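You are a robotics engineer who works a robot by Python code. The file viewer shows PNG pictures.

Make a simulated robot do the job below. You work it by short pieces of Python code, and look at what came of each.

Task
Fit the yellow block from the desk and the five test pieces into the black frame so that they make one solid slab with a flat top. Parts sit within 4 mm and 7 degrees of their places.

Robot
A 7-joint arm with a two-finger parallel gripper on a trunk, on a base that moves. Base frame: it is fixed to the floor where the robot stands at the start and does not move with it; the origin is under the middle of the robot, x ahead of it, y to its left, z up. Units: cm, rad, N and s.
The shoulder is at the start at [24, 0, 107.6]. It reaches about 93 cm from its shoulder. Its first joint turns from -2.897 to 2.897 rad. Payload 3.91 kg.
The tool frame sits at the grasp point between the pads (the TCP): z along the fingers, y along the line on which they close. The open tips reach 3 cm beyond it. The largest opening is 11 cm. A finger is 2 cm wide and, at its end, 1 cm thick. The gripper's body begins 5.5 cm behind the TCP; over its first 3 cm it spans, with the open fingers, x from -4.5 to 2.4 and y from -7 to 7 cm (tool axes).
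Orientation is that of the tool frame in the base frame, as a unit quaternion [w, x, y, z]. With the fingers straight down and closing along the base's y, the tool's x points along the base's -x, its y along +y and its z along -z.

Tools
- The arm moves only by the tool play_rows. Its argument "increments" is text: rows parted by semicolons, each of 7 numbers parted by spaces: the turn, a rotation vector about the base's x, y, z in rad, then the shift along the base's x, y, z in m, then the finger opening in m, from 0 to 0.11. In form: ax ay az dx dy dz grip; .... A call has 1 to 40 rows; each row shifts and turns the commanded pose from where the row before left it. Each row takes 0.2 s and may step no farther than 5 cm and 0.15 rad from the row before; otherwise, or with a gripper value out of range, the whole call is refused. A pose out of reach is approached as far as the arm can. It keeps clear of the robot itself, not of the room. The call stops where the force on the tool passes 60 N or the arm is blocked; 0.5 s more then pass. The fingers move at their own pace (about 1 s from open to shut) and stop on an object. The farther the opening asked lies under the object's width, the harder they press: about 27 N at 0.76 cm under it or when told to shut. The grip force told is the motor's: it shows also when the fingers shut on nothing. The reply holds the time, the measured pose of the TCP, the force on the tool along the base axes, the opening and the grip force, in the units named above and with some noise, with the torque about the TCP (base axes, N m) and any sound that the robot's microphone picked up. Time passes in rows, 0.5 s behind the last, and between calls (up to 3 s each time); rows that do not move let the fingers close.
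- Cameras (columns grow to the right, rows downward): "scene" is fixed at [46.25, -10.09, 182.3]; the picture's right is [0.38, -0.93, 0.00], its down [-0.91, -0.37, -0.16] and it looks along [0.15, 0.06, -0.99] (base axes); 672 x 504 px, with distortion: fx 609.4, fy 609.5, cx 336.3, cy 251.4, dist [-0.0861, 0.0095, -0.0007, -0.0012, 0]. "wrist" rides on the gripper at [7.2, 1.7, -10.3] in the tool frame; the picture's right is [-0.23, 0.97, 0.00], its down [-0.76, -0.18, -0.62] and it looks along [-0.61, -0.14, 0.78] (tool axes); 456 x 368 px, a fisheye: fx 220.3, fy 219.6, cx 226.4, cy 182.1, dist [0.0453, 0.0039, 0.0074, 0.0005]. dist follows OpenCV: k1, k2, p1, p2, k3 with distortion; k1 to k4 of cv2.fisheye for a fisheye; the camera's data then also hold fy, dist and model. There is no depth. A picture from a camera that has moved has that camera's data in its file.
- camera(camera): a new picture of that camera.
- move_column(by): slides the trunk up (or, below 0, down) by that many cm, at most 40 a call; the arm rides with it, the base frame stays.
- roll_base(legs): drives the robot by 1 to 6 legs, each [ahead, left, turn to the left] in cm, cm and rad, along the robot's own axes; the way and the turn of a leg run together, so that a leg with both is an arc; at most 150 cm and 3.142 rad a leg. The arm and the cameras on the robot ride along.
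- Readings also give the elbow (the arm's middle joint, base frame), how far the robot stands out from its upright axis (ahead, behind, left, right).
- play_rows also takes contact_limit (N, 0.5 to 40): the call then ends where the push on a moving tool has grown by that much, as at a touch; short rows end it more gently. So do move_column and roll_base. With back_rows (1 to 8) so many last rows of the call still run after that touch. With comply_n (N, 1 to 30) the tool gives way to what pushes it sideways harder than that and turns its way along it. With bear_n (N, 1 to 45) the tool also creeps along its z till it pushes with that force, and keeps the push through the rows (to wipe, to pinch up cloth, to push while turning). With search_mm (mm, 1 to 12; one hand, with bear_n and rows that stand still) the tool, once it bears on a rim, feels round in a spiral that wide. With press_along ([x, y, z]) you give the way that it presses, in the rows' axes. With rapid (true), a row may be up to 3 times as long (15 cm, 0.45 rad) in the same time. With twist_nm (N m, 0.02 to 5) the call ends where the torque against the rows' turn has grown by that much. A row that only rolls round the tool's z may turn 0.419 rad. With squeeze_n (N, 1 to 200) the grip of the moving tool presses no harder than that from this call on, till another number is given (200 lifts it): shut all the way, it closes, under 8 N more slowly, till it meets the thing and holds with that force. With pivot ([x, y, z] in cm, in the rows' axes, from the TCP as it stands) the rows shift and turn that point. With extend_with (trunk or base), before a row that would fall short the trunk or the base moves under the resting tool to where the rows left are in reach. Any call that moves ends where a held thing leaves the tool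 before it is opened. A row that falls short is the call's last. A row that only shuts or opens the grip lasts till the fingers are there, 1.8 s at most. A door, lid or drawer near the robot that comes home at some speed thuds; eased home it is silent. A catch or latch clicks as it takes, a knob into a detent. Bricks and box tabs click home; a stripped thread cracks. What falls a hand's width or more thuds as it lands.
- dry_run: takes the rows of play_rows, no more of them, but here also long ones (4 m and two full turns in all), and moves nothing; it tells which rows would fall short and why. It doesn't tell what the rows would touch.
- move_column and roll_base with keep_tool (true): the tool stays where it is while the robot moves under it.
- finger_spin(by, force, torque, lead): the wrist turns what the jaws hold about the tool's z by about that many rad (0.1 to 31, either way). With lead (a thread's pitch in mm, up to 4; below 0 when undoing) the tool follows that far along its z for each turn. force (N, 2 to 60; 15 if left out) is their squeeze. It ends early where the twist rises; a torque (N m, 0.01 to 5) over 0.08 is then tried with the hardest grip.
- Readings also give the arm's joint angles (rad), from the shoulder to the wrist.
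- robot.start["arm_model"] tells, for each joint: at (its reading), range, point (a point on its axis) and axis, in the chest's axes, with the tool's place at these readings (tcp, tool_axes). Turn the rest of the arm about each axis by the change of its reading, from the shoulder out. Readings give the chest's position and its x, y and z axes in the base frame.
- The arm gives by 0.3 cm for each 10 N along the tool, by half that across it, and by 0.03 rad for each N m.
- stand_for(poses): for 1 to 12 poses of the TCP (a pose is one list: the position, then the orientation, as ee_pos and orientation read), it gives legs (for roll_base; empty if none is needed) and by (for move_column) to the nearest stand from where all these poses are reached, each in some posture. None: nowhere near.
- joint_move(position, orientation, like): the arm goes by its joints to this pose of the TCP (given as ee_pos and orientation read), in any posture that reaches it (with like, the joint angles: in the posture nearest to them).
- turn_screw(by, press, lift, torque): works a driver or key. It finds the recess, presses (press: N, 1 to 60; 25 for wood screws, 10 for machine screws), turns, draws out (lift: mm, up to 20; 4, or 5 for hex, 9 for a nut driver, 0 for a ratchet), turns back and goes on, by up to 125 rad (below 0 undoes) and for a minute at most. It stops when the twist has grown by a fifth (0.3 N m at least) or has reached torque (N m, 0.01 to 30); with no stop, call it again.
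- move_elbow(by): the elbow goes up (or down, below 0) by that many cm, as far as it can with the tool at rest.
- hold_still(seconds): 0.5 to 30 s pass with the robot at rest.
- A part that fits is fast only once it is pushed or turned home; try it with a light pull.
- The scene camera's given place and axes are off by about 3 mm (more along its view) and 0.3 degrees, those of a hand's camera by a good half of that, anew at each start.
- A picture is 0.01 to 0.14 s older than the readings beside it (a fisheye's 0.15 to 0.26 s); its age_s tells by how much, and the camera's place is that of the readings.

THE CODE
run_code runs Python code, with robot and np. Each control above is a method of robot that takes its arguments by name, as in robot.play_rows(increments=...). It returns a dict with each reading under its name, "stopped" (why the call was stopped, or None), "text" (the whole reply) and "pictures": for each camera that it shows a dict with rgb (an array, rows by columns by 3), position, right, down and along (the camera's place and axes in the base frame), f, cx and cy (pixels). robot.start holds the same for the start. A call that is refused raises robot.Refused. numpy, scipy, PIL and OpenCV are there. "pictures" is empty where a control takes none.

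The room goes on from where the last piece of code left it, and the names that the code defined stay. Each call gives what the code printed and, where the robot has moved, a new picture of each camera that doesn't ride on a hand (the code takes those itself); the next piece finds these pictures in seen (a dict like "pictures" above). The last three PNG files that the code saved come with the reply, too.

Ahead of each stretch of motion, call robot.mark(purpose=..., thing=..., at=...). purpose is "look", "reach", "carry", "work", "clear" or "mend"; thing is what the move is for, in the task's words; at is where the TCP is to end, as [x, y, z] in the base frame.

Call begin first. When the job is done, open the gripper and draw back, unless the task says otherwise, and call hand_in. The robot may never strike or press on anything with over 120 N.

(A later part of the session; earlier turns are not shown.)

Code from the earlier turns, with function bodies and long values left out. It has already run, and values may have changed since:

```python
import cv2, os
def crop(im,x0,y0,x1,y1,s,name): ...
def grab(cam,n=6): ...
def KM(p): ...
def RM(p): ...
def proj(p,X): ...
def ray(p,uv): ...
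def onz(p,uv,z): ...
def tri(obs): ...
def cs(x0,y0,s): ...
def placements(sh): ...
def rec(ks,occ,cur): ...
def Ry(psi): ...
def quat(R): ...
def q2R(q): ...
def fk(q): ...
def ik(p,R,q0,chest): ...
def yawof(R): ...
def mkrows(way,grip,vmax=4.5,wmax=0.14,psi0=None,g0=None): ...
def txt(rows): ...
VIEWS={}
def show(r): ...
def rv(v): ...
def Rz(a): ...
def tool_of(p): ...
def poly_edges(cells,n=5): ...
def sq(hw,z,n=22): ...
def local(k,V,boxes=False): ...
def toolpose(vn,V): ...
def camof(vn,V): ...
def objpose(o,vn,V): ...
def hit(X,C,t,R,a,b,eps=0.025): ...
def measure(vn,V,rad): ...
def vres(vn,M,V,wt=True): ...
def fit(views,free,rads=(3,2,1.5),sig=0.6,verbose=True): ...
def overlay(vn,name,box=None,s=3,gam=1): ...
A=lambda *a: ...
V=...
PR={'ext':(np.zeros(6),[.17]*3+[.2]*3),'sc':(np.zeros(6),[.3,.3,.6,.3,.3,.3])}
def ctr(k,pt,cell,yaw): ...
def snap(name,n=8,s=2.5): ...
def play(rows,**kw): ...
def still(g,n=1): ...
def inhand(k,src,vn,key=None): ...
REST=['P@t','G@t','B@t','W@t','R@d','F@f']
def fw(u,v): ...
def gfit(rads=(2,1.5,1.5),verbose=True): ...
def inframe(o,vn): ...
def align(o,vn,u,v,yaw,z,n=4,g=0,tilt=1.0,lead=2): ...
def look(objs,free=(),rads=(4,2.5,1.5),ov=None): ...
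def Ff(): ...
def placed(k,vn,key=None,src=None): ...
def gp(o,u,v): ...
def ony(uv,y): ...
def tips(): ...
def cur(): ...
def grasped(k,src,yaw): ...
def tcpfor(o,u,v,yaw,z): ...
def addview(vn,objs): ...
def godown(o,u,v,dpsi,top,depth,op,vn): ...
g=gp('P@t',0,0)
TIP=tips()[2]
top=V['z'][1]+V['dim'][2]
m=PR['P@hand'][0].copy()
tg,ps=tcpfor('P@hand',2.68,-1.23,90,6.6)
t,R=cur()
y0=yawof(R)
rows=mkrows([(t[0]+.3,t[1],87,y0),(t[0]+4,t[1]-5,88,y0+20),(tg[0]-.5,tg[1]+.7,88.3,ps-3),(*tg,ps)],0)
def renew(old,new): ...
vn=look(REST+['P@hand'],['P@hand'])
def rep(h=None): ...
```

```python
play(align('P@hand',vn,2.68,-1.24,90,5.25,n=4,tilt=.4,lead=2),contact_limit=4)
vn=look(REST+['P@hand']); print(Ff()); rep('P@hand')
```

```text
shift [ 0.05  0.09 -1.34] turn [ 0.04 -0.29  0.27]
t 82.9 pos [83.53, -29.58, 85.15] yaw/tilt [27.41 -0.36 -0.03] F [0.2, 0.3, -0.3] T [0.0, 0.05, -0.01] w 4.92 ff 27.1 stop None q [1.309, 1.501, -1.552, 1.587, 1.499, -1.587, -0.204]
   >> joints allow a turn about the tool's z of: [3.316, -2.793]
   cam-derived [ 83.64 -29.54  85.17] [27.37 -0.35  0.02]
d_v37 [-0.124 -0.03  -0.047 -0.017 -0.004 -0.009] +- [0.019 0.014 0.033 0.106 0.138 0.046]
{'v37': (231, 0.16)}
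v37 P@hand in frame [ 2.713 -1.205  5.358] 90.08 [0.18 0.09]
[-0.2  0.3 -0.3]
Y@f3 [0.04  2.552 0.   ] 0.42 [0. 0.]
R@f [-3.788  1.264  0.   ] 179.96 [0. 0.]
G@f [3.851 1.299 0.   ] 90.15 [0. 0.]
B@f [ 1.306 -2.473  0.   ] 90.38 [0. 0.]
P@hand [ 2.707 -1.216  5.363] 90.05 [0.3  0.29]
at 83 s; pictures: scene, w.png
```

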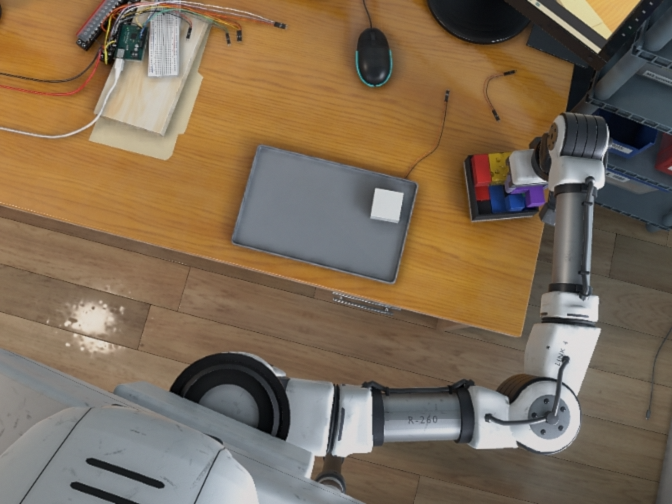

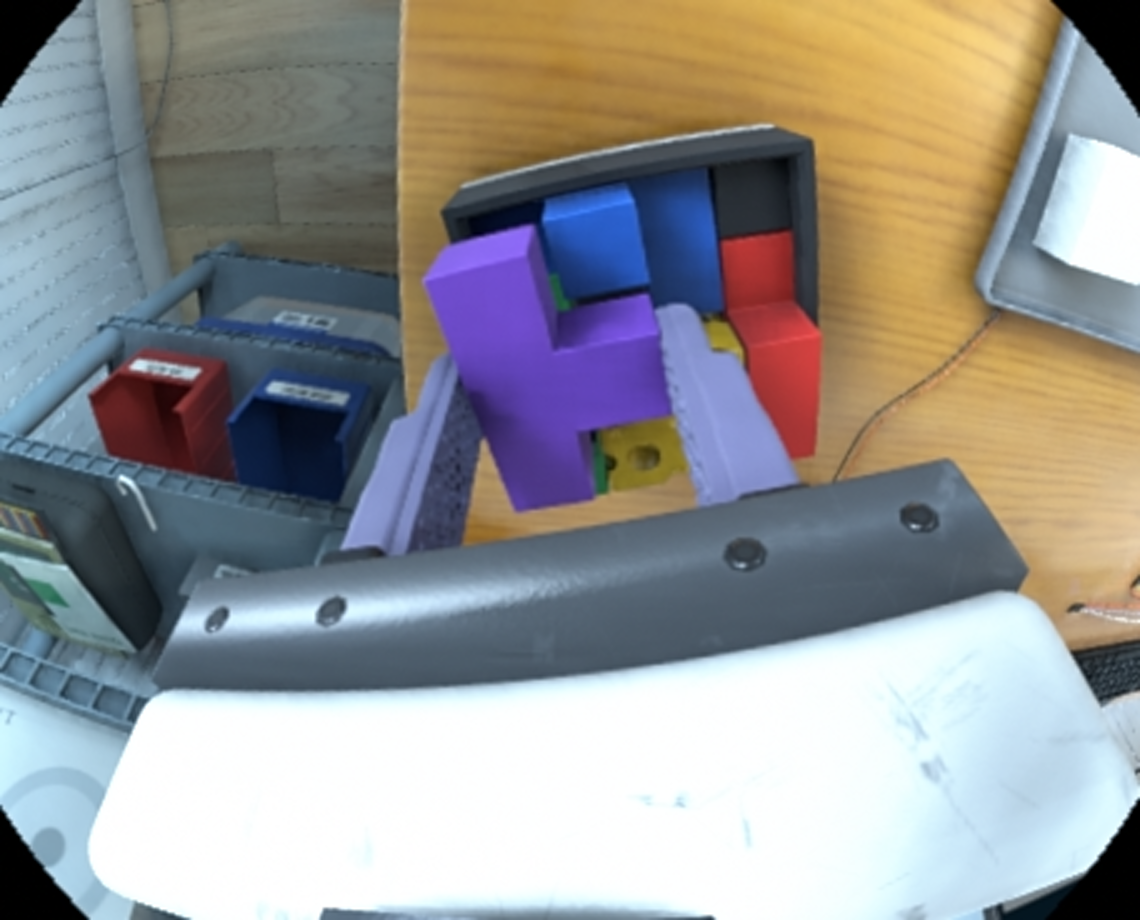

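```python
play(align('P@hand',vn,2.60,-1.24,90.05,2.28,n=7,tilt=0,lead=3),contact_limit=5)
vn=look(REST+['P@hand']); print(Ff()); rep('P@hand')
```

```text
shift [-0.07  0.08 -3.08] turn [-0. -0.  0.]
t 85.1 pos [83.47, -29.38, 82.25] yaw/tilt [27.41 -0.39 -0.14] F [0.5, 0.5, -0.3] T [-0.05, 0.05, 0.0] w 4.92 ff 27.1 stop stopped in row 7: the force on the tool changed by as much as was asked; the commanded pose now lies on the row's line, as far along as the tool got q [1.311, 1.456, -1.581, 1.588, 1.454, -1.557, -0.201]
   >> joints allow a turn about the tool's z of: [3.316, -2.793]
   >> stopped in row 7: the force on the tool changed by as much as was asked; the commanded pose now lies on the row's line, as far along as the tool got
   cam-derived [ 83.52 -29.39  82.3 ] [27.34 -0.38 -0.07]
d_v38 [-0.099  0.045 -0.169 -0.01  -0.072  0.066] +- [0.013 0.012 0.027 0.102 0.137 0.063]
{'v38': (177, 0.27)}
v38 P@hand in frame [ 2.497 -1.267  2.412] 90.07 [0.21 0.22]
[-0.2  0.7 -0.3]
Y@f3 [0.038 2.548 0.   ] 0.44 [0. 0.]
R@f [-3.786  1.263  0.   ] -180.0 [0. 0.]
G@f [3.849 1.3   0.   ] 90.14 [0. 0.]
B@f [ 1.288 -2.477  0.   ] 90.53 [0. 0.]
P@hand [ 2.501 -1.263  2.411] 90.06 [0.22 0.23]
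at 85 s; pictures: scene, w.png
```

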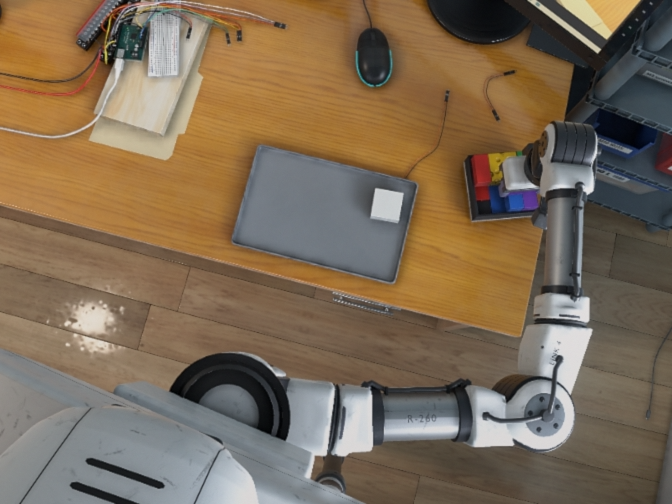

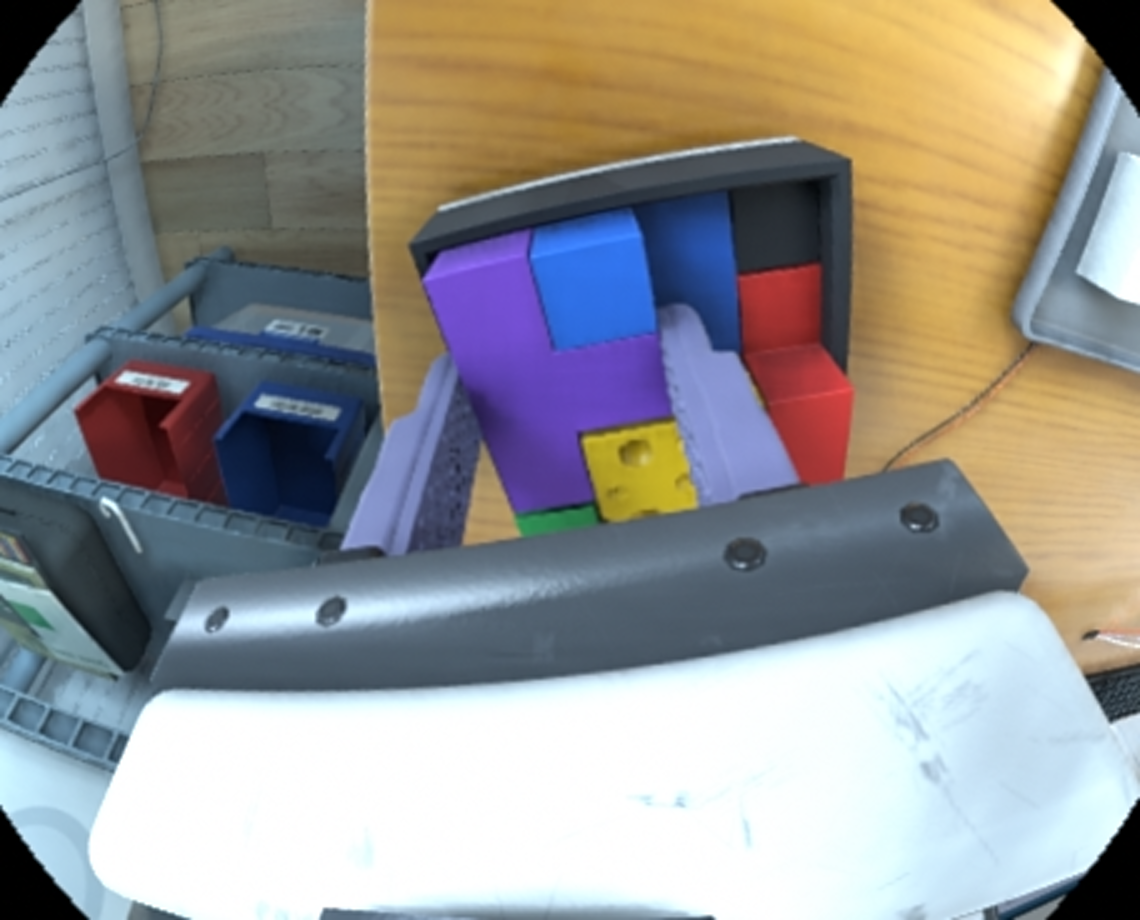

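```python
REST.append(placed('P',vn))
t,_=cur()
robot.mark(purpose='clear',thing='purple test piece',at=[round(t[0],1),round(t[1],1),round(t[2]+4,1)])
play(still(6.3)+[[0,0,0,0,0,d/100,.063] for d in (1,1.8,1.2)])
vn=look(REST,['P@f']); os.replace('w.png','a.png'); rep()
g=gp('W@t',0,0); ps=V['W@t'][2]+90; TIP=tips()[2]; top=V['z'][1]+V['dim'][2]
robot.mark(purpose='reach',thing='white test piece',at=[*g.round(2).tolist(),round(top-.65+TIP,2)])
rows=mkrows([(g[0]+1,g[1]-2,86.5,ps+2),(*g,top+TIP+1.0,ps)],6.3)
print(robot.dry_run(increments=txt(rows))['text'],len(rows))
play(rows); vn=look(REST); overlay(vn,'w.png',None,3)
w3=cs(0,0,3); w25=cs(0,0,2.5)
c1=tri([(camof('v21',V),w3(414,524)),(camof('v3',V),w25(483,490)),(camof('v1',V),w25(889,366)),(camof('s0',V),A(417,183))]); print(c1)
c2=tri([(camof('v21',V),w3(177,30)),(camof('v3',V),w25(348,254)),(camof('v1',V),w25(858,134)),(camof('v27',V),w3(45,270))]); print(c2)
for c in (c1,c2): print(Rz(V['W@t'][2]).T@(c[0]-A(*V['W@t'][:2],top)))
```

```text
t 86.8 pos [83.42, -29.51, 86.25] yaw/tilt [27.29 -0.39 -0.14] F [-0.2, 1.3, -0.2] T [-0.02, -0.02, 0.0] w 6.31 ff 0.0 stop None q [1.314, 1.497, -1.52, 1.597, 1.497, -1.618, -0.201]
   >> joints allow a turn about the tool's z of: [3.316, -2.793]
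   cam-derived [ 83.47 -29.53  86.3 ] [27.28 -0.38 -0.03]
d_v39 [-0.109 -0.021 -0.25  -0.14   0.095  0.036] +- [0.022 0.017 0.033 0.108 0.135 0.047]
P@f [ 83.708 -29.261  27.923] +- [0.023 0.019 0.439]
{'v39': (193, 0.18)}
Y@f3 [0.031 2.553 0.   ] 0.35 [0. 0.]
R@f [-3.784  1.262  0.   ] -180.0 [0. 0.]
G@f [3.848 1.302 0.   ] 90.18 [0. 0.]
B@f [ 1.273 -2.484  0.   ] 90.64 [0. 0.]
P@f [ 2.488 -1.264  2.475] 90.78 [0. 0.]
every row is in reach 8
t 89.0 pos [72.63, -8.65, 81.75] yaw/tilt [12.06  0.22 -0.14] F [-0.5, -0.4, 0.3] T [0.01, 0.01, 0.01] w 6.31 ff 0.0 stop None q [1.292, 1.415, -1.649, 2.218, 1.401, -1.606, 0.716]
   >> joints allow a turn about the tool's z of: [2.269, -3.665]
   cam-derived [72.69 -8.66 81.8 ] [12.04  0.2  -0.1 ]
d_v40 [-0.119  0.049  0.028 -0.145 -0.114  0.023] +- [0.021 0.012 0.033 0.106 0.158 0.054]
{'v40': (182, 0.21)}
(array([ 78.67056198, -12.29097149,  76.45457303]), [array([0.8, 0.6]), array([-0.6,  0.9]), array([-0.5, -0.5]), array([-0.8,  0.2])])
(array([ 60.54404823, -15.03807829,  76.0257356 ]), [array([ 0.4, -0.8]), array([-0.8, -0.7]), array([0.1, 0.4]), array([0.5, 1. ])])
[ 4.65987449  5.10325717 -1.75785826]
[  3.65808138 -13.20284857  -2.18669569]
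at 89 s; pictures: scene, a.png, w.png
```

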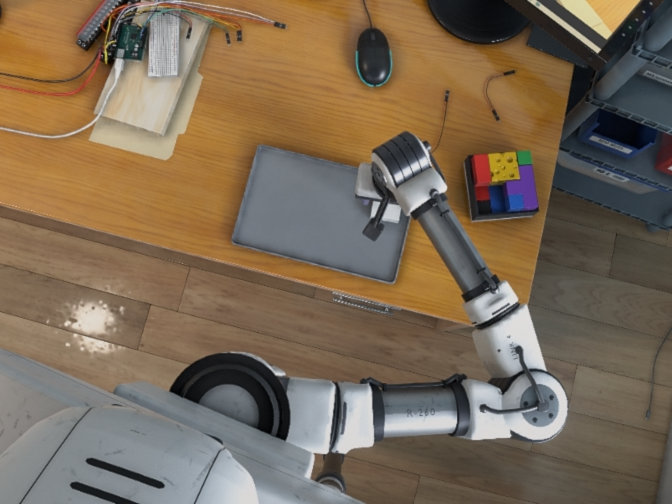

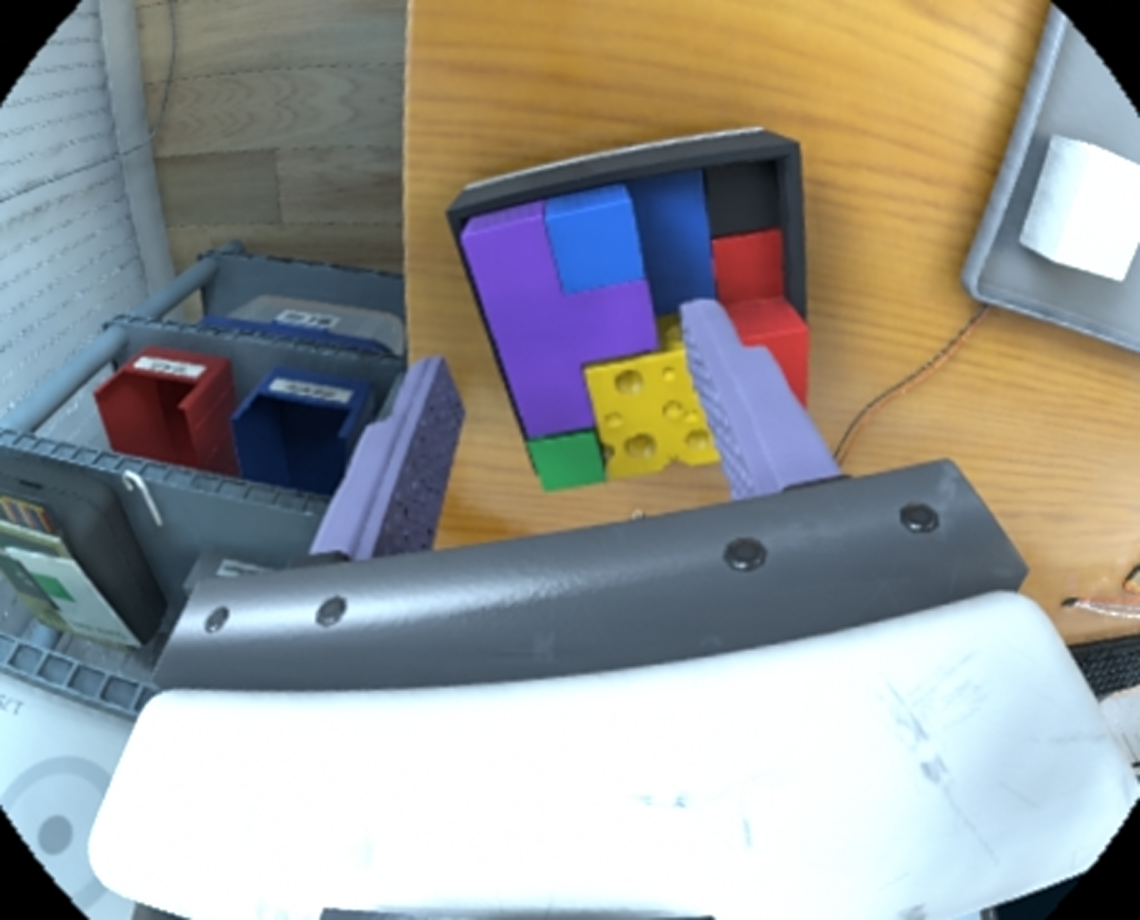

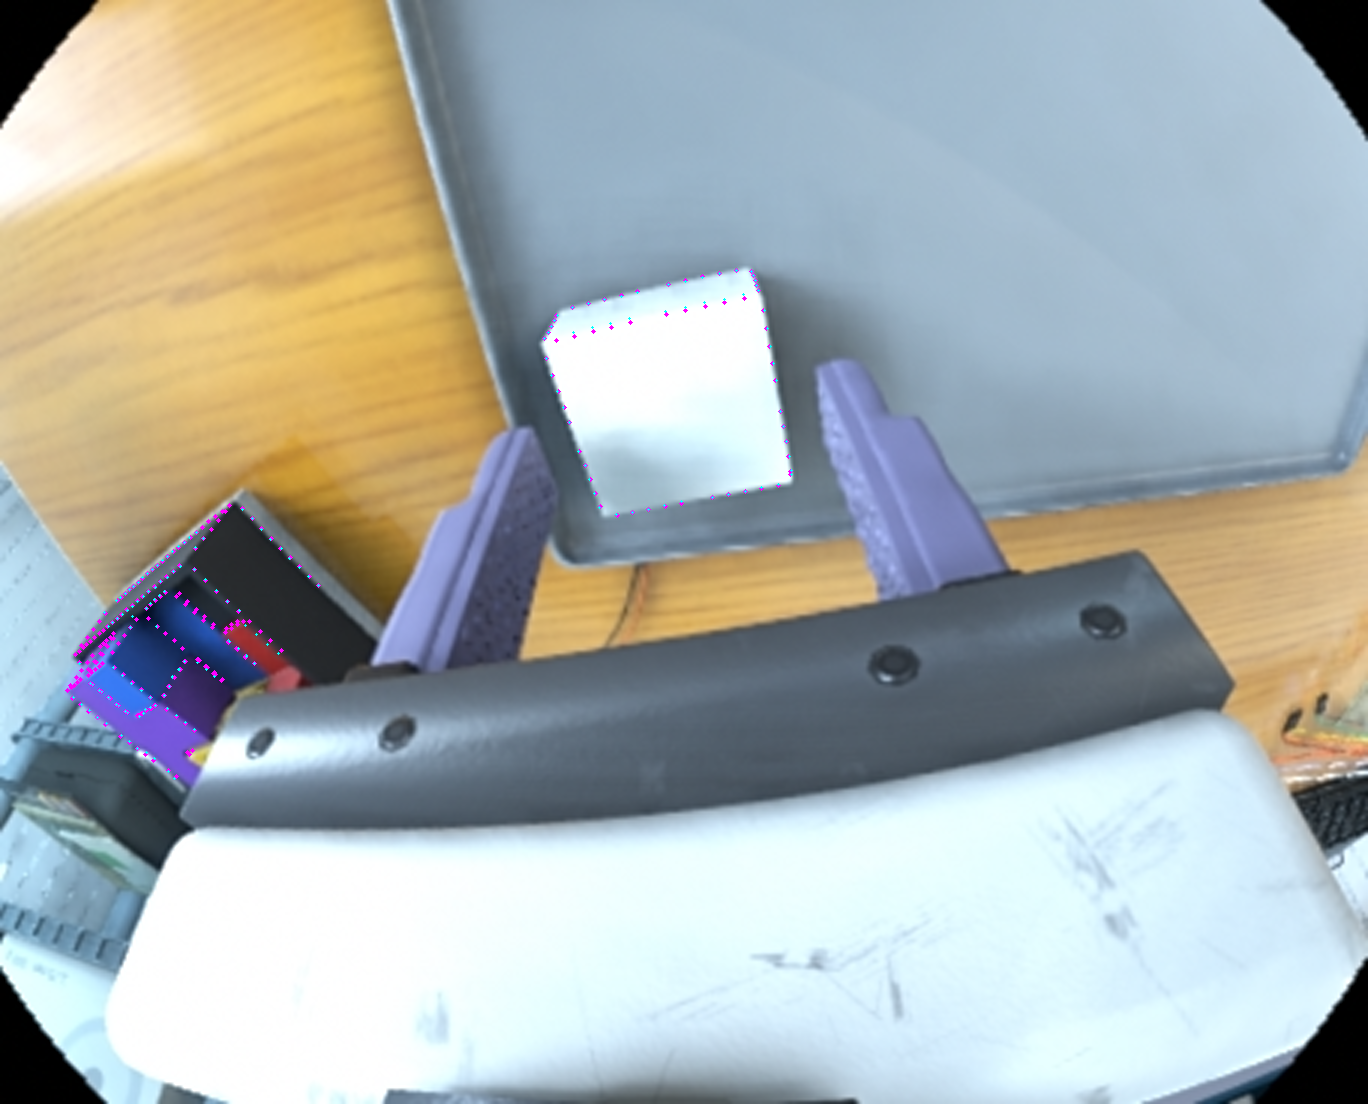

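```python
t,R=toolpose(vn,V); g=gp('W@t',0,0); d=A(*g,top-.6+tips()[2])-t; d[:2]*=.6
play([[0,0,0,*(d[:2]/200*(i<2)),d[2]/300,.063] for i in range(3)])
vn=look(REST); t,R=toolpose(vn,V); dep=top-(t[2]-tips()[2]); print('depth',dep,t[:2]-g)
rows=still(0)
if abs(dep-.6)>.1: rows=[[0]*5+[(dep-.6)/100,.063]]+rows
play(rows,squeeze_n=27)
REST.remove('W@t'); vn=grasped('W','W@t',-90); print('depth',V['dim'][2]+V['W@hand'][2]+tips()[2])
```

```text
t 90.0 pos [72.89, -8.77, 80.29] yaw/tilt [12.06  0.22 -0.14] F [0.0, -0.1, -0.5] T [0.01, 0.0, -0.02] w 6.31 ff 0.0 stop None q [1.293, 1.395, -1.682, 2.204, 1.365, -1.588, 0.703]
   >> joints allow a turn about the tool's z of: [2.443, -3.665]
   cam-derived [72.84 -8.75 80.33] [12.09  0.2  -0.03]
d_v41 [ 0.069  0.022  0.075 -0.11  -0.028 -0.034] +- [0.018 0.01  0.029 0.1   0.151 0.051]
{'v41': (178, 0.22)}
depth 0.3983571964312631 [0.13918005 0.06603981]
t 91.3 pos [72.87, -8.83, 80.02] yaw/tilt [12.06  0.1  -0.13] F [-0.2, -0.2, -0.1] T [-0.01, 0.01, 0.0] w 4.91 ff 26.8 stop None q [1.295, 1.391, -1.689, 2.203, 1.358, -1.585, 0.703]
   >> joints allow a turn about the tool's z of: [2.443, -3.665]
   cam-derived [72.87 -8.81 80.02] [12.06  0.11 -0.09]
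d_v42 [-0.094  0.047 -0.025  0.012 -0.071  0.032] +- [0.061 0.054 0.068 0.153 0.156 0.16 ]
W@hand [ -0.052  -0.027  -4.237 -90.243  -0.101  -0.071] +- [0.02  0.02  0.037 0.326 0.422 0.468]
{'v42': (166, 0.19)}
depth 0.864593445324076
at 91 s; pictures: scene, w.png, a.png
```

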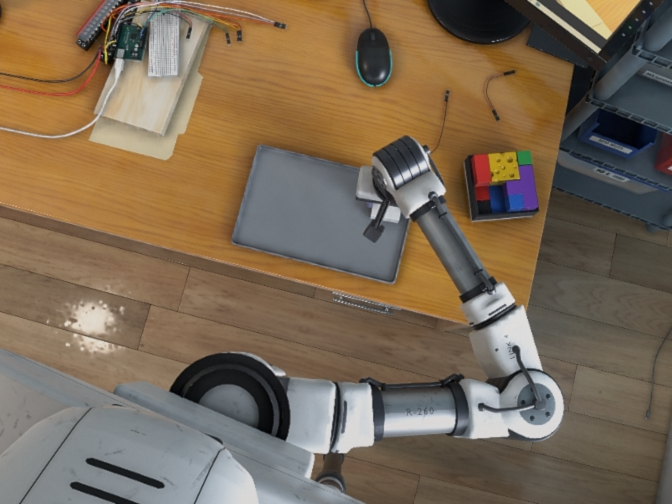

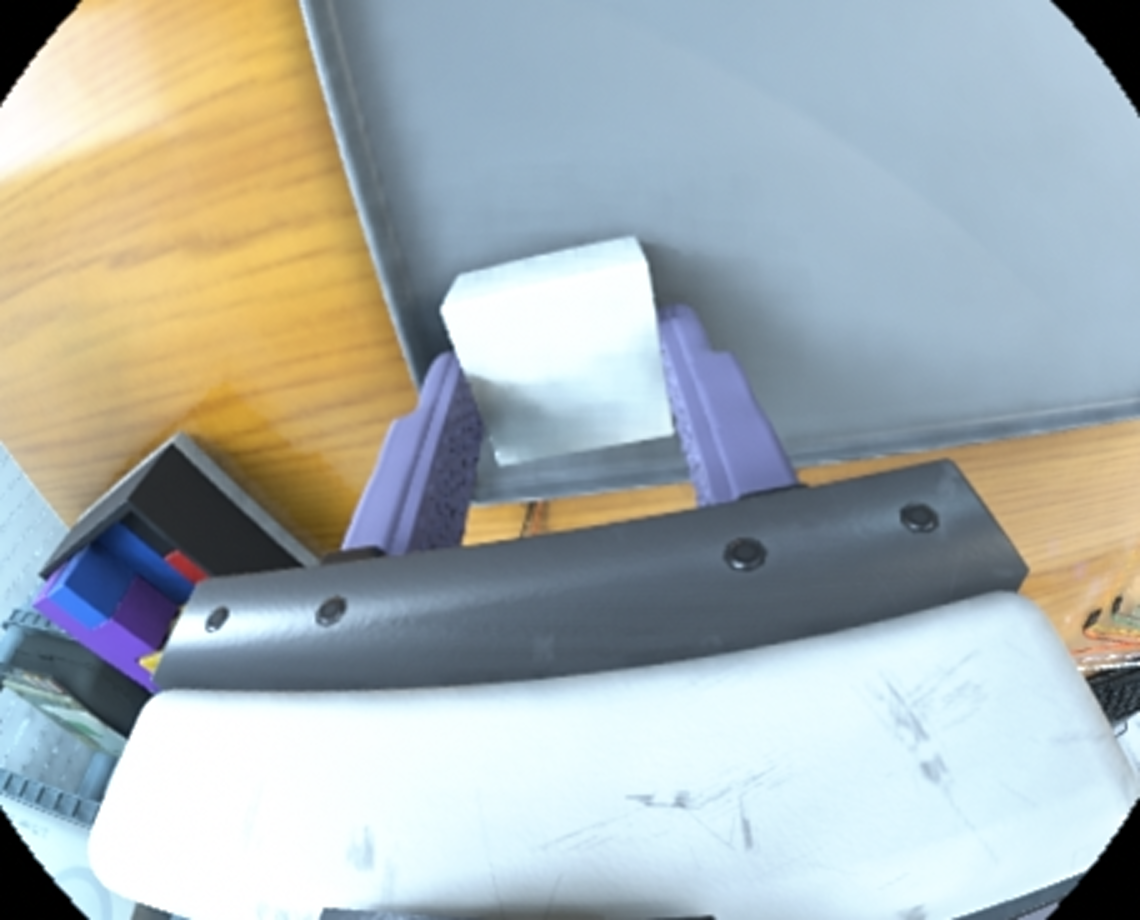

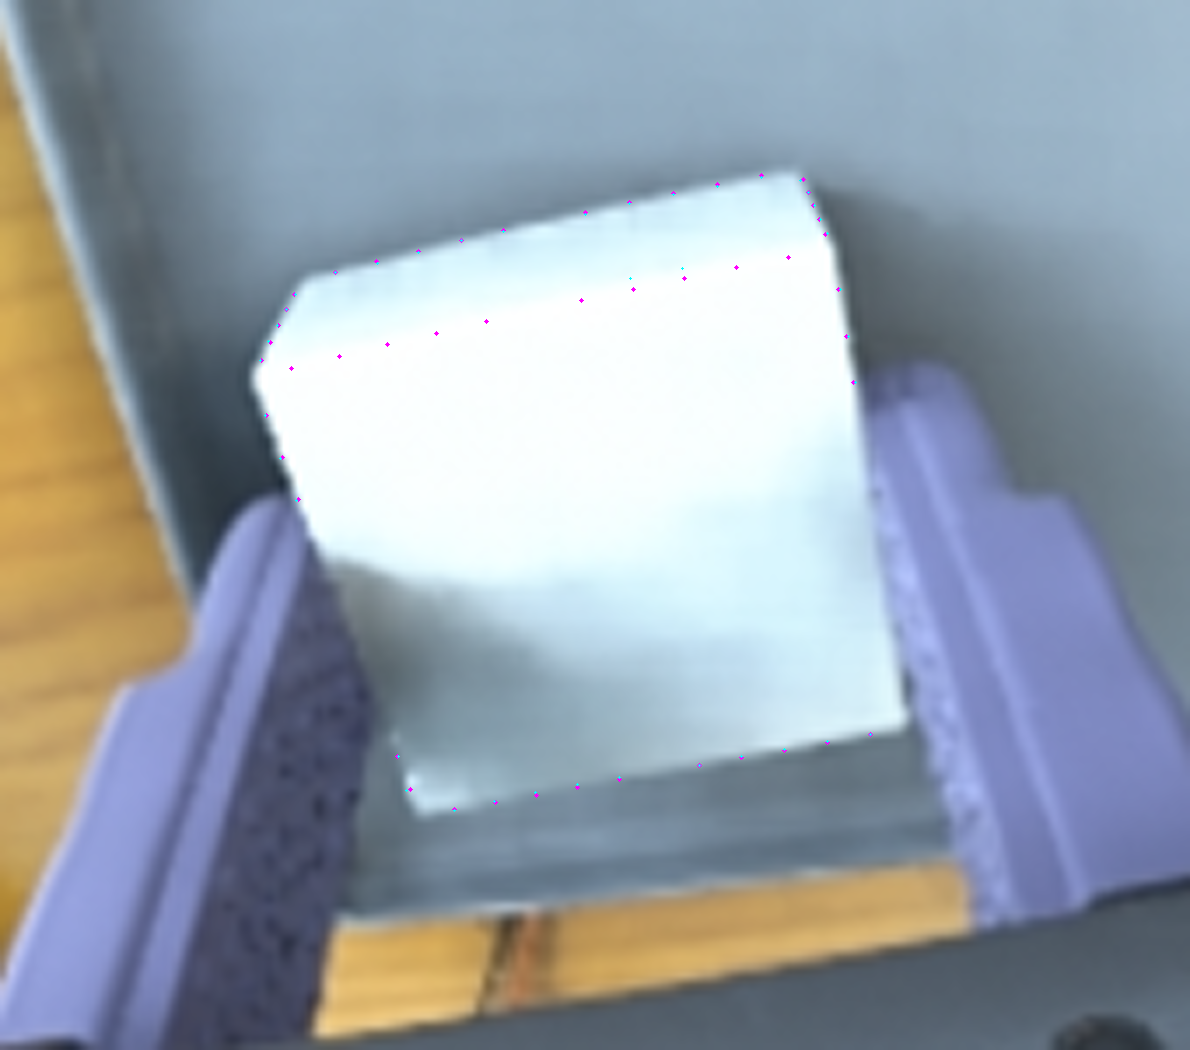

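```python
m=PR['W@hand'][0].copy(); m[1]=0; m[2]=V['z'][1]-toolpose(vn,V)[0][2]; PR['W@hand']=(m,[.4,.03,.04,.25,.3,.4]); print(m)
tg,ps=tcpfor('W@hand',-2.9,-2.9,0,5.8); print(tg,ps)
robot.mark(purpose='carry',thing='white test piece',at=tcpfor('W@hand',-2.53,-2.52,0,3.3)[0].round(2).tolist())
t,R=cur(); y0=yawof(R)
rows=mkrows([(t[0],t[1],86.5,y0),(tg[0]-1,tg[1]+1.5,87.8,ps-1),(*tg,ps)],0,vmax=3.5)
print(robot.dry_run(increments=txt(rows))['text'],len(rows))
play(rows)
vn=look(REST+['W@hand'],['W@hand']); rep('W@hand')
overlay(vn,'a.png',(90,50,320,230),6,gam=.8)
```

```text
[ -0.12674863   0.          -4.25202831 -90.           0.           0.        ]
[ 79.83696895 -25.15218987  86.00491408] 27.343815319675514
every row is in reach 9
t 93.6 pos [79.84, -25.04, 85.7] yaw/tilt [27.18  0.22 -0.05] F [0.5, -0.3, -0.2] T [-0.01, 0.02, 0.0] w 4.91 ff 27.4 stop None q [1.37, 1.487, -1.538, 1.796, 1.496, -1.625, -0.052]
   >> joints allow a turn about the tool's z of: [3.142, -2.793]
   cam-derived [ 79.91 -25.04  85.72] [27.16  0.25 -0.05]
d_v43 [ 0.026 -0.111  0.016  0.075 -0.161 -0.086] +- [0.024 0.027 0.035 0.172 0.162 0.12 ]
W@hand [ -0.077  -0.002  -4.22  -90.096   0.05    0.048] +- [0.017 0.014 0.027 0.206 0.27  0.377]
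{'v43': (156, 0.16)}
v43 W@hand in frame [-2.855 -2.79   5.572] -0.15 [0.14 0.13]
Y@f3 [0.032 2.551 0.   ] 0.3 [0. 0.]
R@f [-3.79   1.263  0.   ] 179.96 [0. 0.]
G@f [3.847 1.306 0.   ] 90.23 [0. 0.]
B@f [ 1.266 -2.489  0.   ] 90.74 [0. 0.]
P@f [ 2.451 -1.302  2.471] 90.47 [0. 0.]
W@hand [-2.848 -2.788  5.578] -0.15 [0.13 0.1 ]
at 94 s; pictures: scene, w.png, a.png
```

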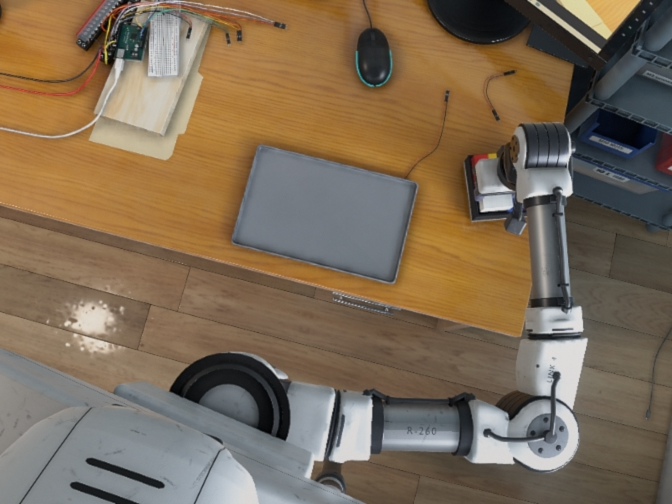

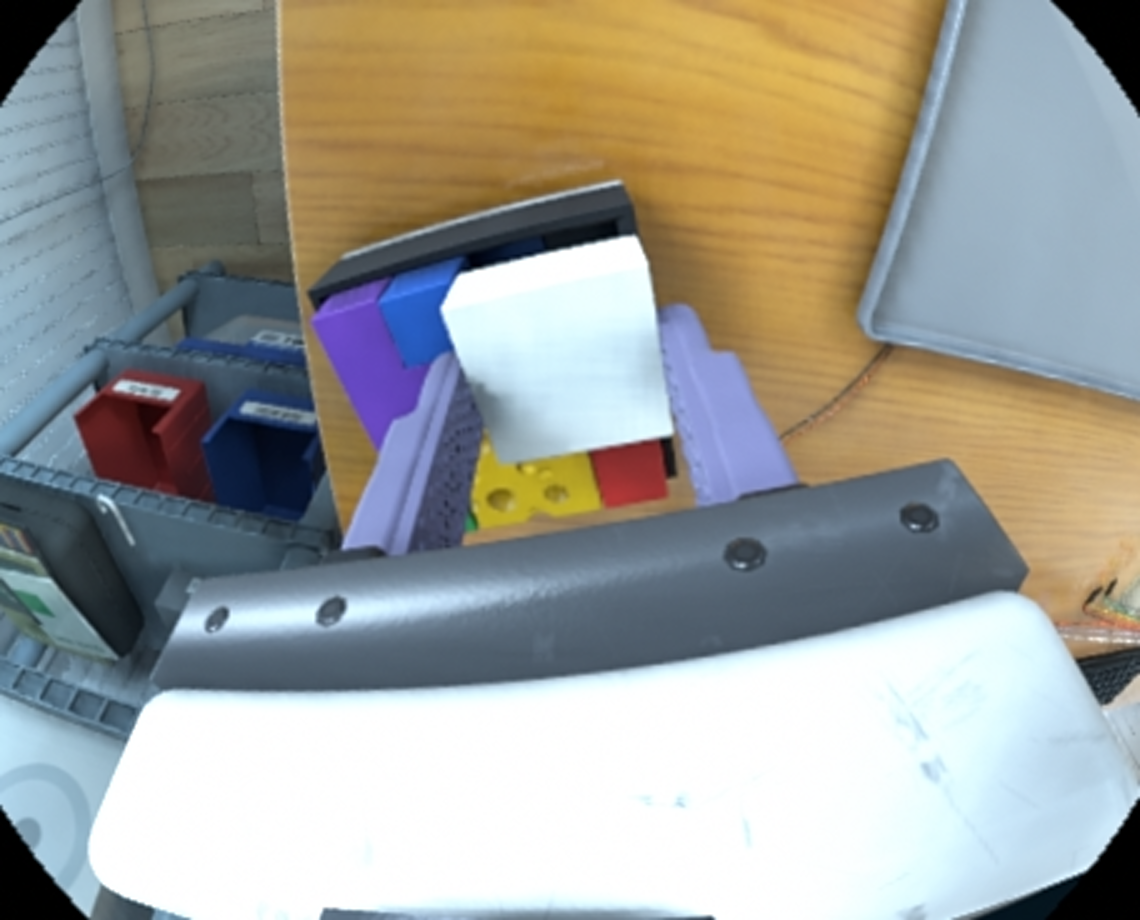

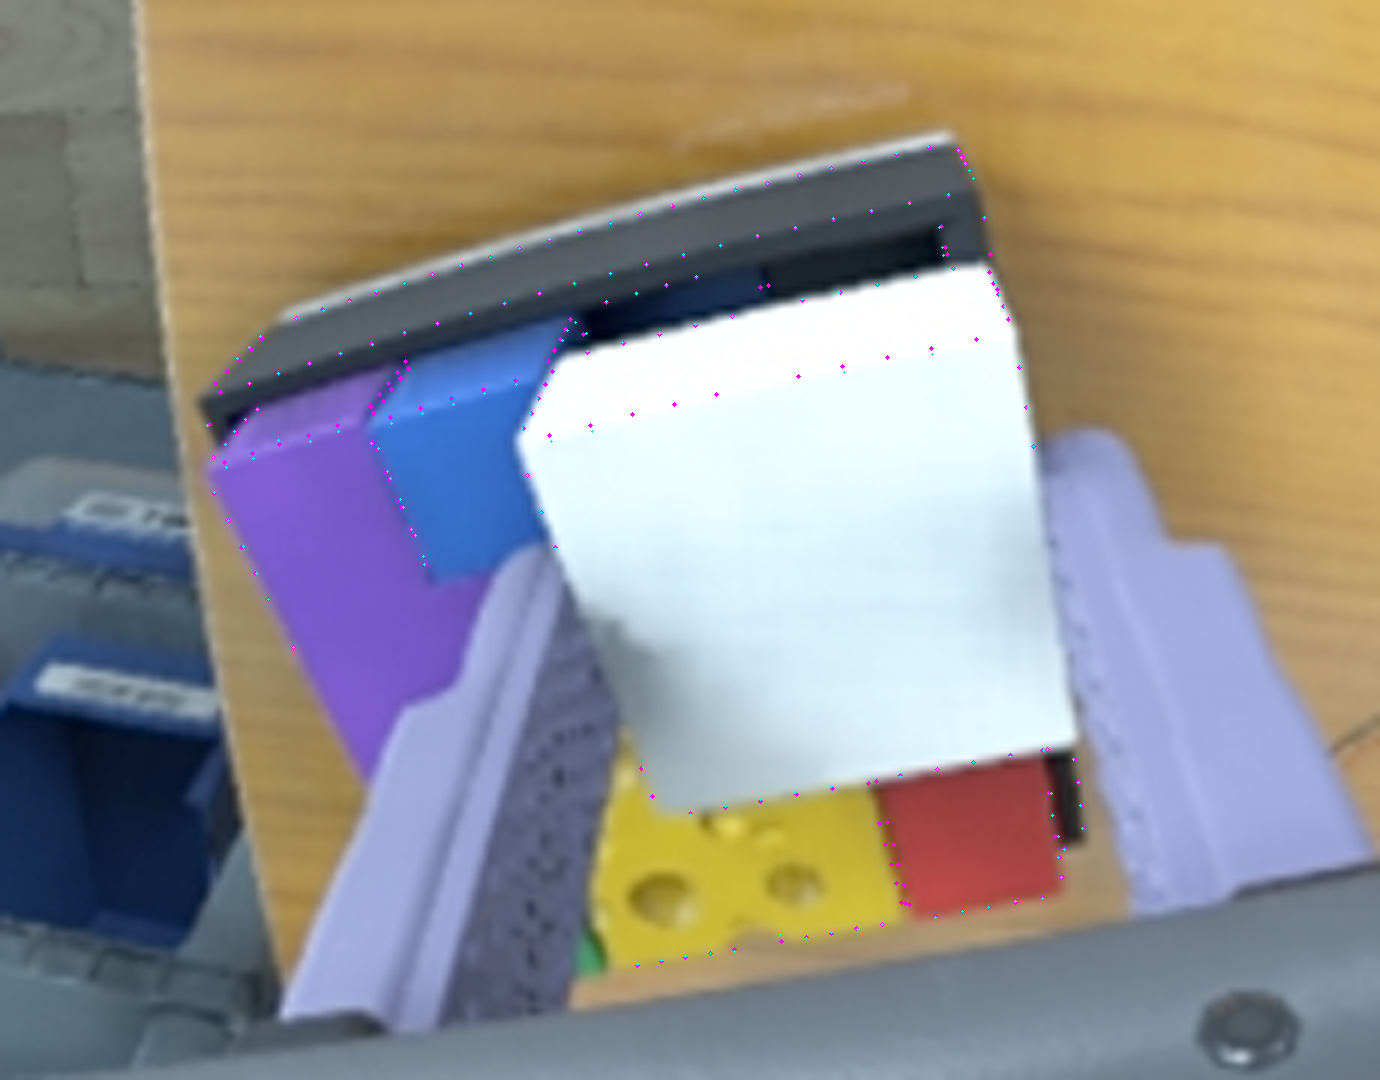

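```python
play(align('W@hand',vn,-2.53,-2.54,0.1,3.75,n=5,tilt=0,lead=5),contact_limit=4)
vn=look(REST+['W@hand']); print(Ff()); rep('W@hand')
```

```text
shift [ 0.37 -0.17 -1.83] turn [-0.   -0.    0.25]
t 94.9 pos [80.25, -25.21, 84.07] yaw/tilt [27.54  0.33 -0.08] F [-0.1, -1.0, -0.8] T [0.01, 0.0, -0.01] w 4.91 ff 27.3 stop None q [1.367, 1.463, -1.562, 1.787, 1.468, -1.607, -0.068]
   >> joints allow a turn about the tool's z of: [3.142, -2.793]
   cam-derived [ 80.22 -25.25  84.06] [27.59  0.31 -0.04]
d_v44 [-0.044  0.025  0.144  0.091 -0.097 -0.081] +- [0.021 0.022 0.035 0.178 0.162 0.119]
{'v44': (132, 0.14)}
v44 W@hand in frame [-2.682 -2.713  4.018] 0.34 [0.19 0.13]
[ 0.8 -0.5 -0.8]
Y@f3 [0.027 2.553 0.   ] 0.34 [0. 0.]
R@f [-3.794  1.262  0.   ] -180.0 [0. 0.]
G@f [3.845 1.308 0.   ] 90.22 [0. 0.]
B@f [ 1.262 -2.483  0.   ] 90.82 [0. 0.]
P@f [ 2.43  -1.317  2.471] 90.27 [0. 0.]
W@hand [-2.688 -2.716  4.008] 0.29 [0.21 0.18]
at 95 s; pictures: scene, w.png
```

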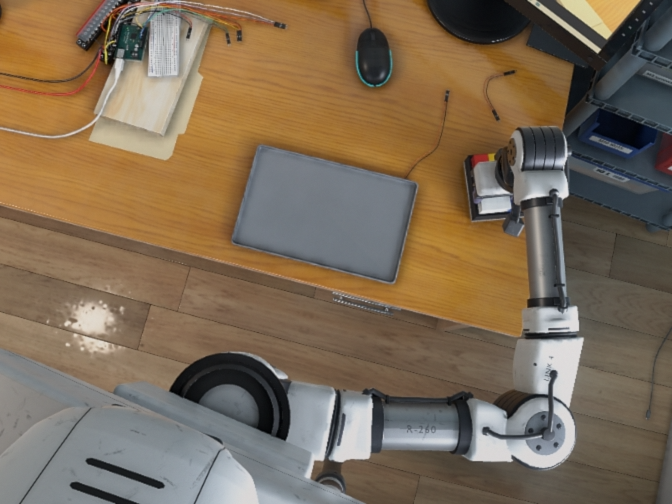

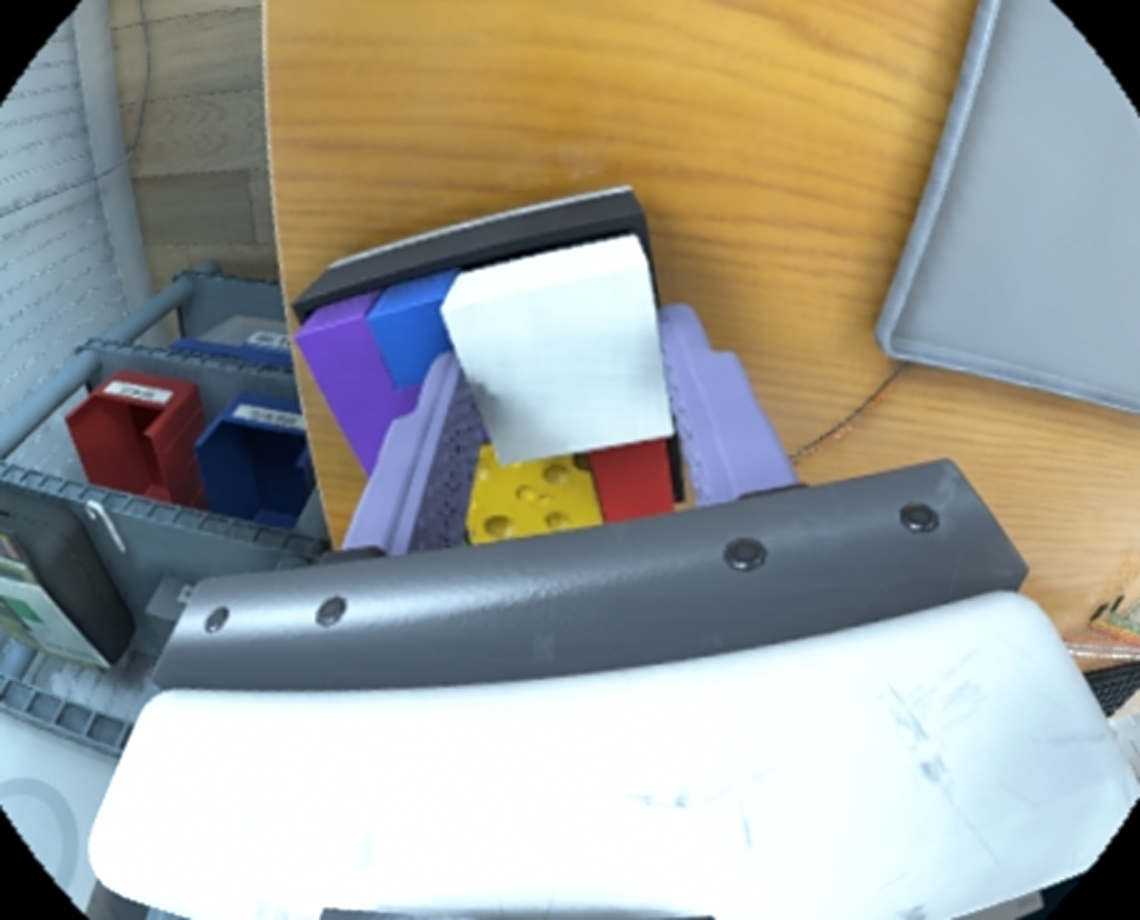

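```python
play(align('W@hand',vn,-2.50,-2.54,0.2,3.15,n=5,tilt=0,lead=2),contact_limit=3)
vn=look(REST+['W@hand']); print(Ff()); rep('W@hand')
overlay(vn,'a.png',(90,50,320,230),6,gam=.8)
```

```text
shift [ 0.24 -0.09 -0.86] turn [-0.   -0.   -0.09]
t 96.2 pos [80.38, -25.3, 83.72] yaw/tilt [27.54  0.22 -0.05] F [-1.2, -0.4, 0.2] T [-0.02, 0.0, 0.02] w 4.91 ff 26.9 stop stopped in row 4: the force on the tool changed by as much as was asked; the commanded pose now lies on the row's line, as far along as the tool got q [1.363, 1.457, -1.564, 1.778, 1.463, -1.606, -0.072]
   >> joints allow a turn about the tool's z of: [3.142, -2.793]
   >> stopped in row 4: the force on the tool changed by as much as was asked; the commanded pose now lies on the row's line, as far along as the tool got
   cam-derived [ 80.33 -25.25  83.77] [27.56  0.22 -0.06]
d_v45 [ 0.056 -0.137 -0.046  0.137 -0.16  -0.11 ] +- [0.02  0.019 0.032 0.176 0.163 0.123]
{'v45': (145, 0.14)}
v45 W@hand in frame [-2.54  -2.581  3.617] 0.23 [0.15 0.07]
[-0.2 -1.3  0.2]
Y@f3 [0.021 2.554 0.   ] 0.39 [0. 0.]
R@f [-3.796  1.26   0.   ] -179.99 [0. 0.]
G@f [3.845 1.308 0.   ] 90.22 [0. 0.]
B@f [ 1.263 -2.471  0.   ] 90.59 [0. 0.]
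P@f [ 2.43  -1.27   2.472] 89.67 [0. 0.]
W@hand [-2.544 -2.574  3.588] 0.23 [0.17 0.12]
at 96 s; pictures: scene, w.png, a.png
```

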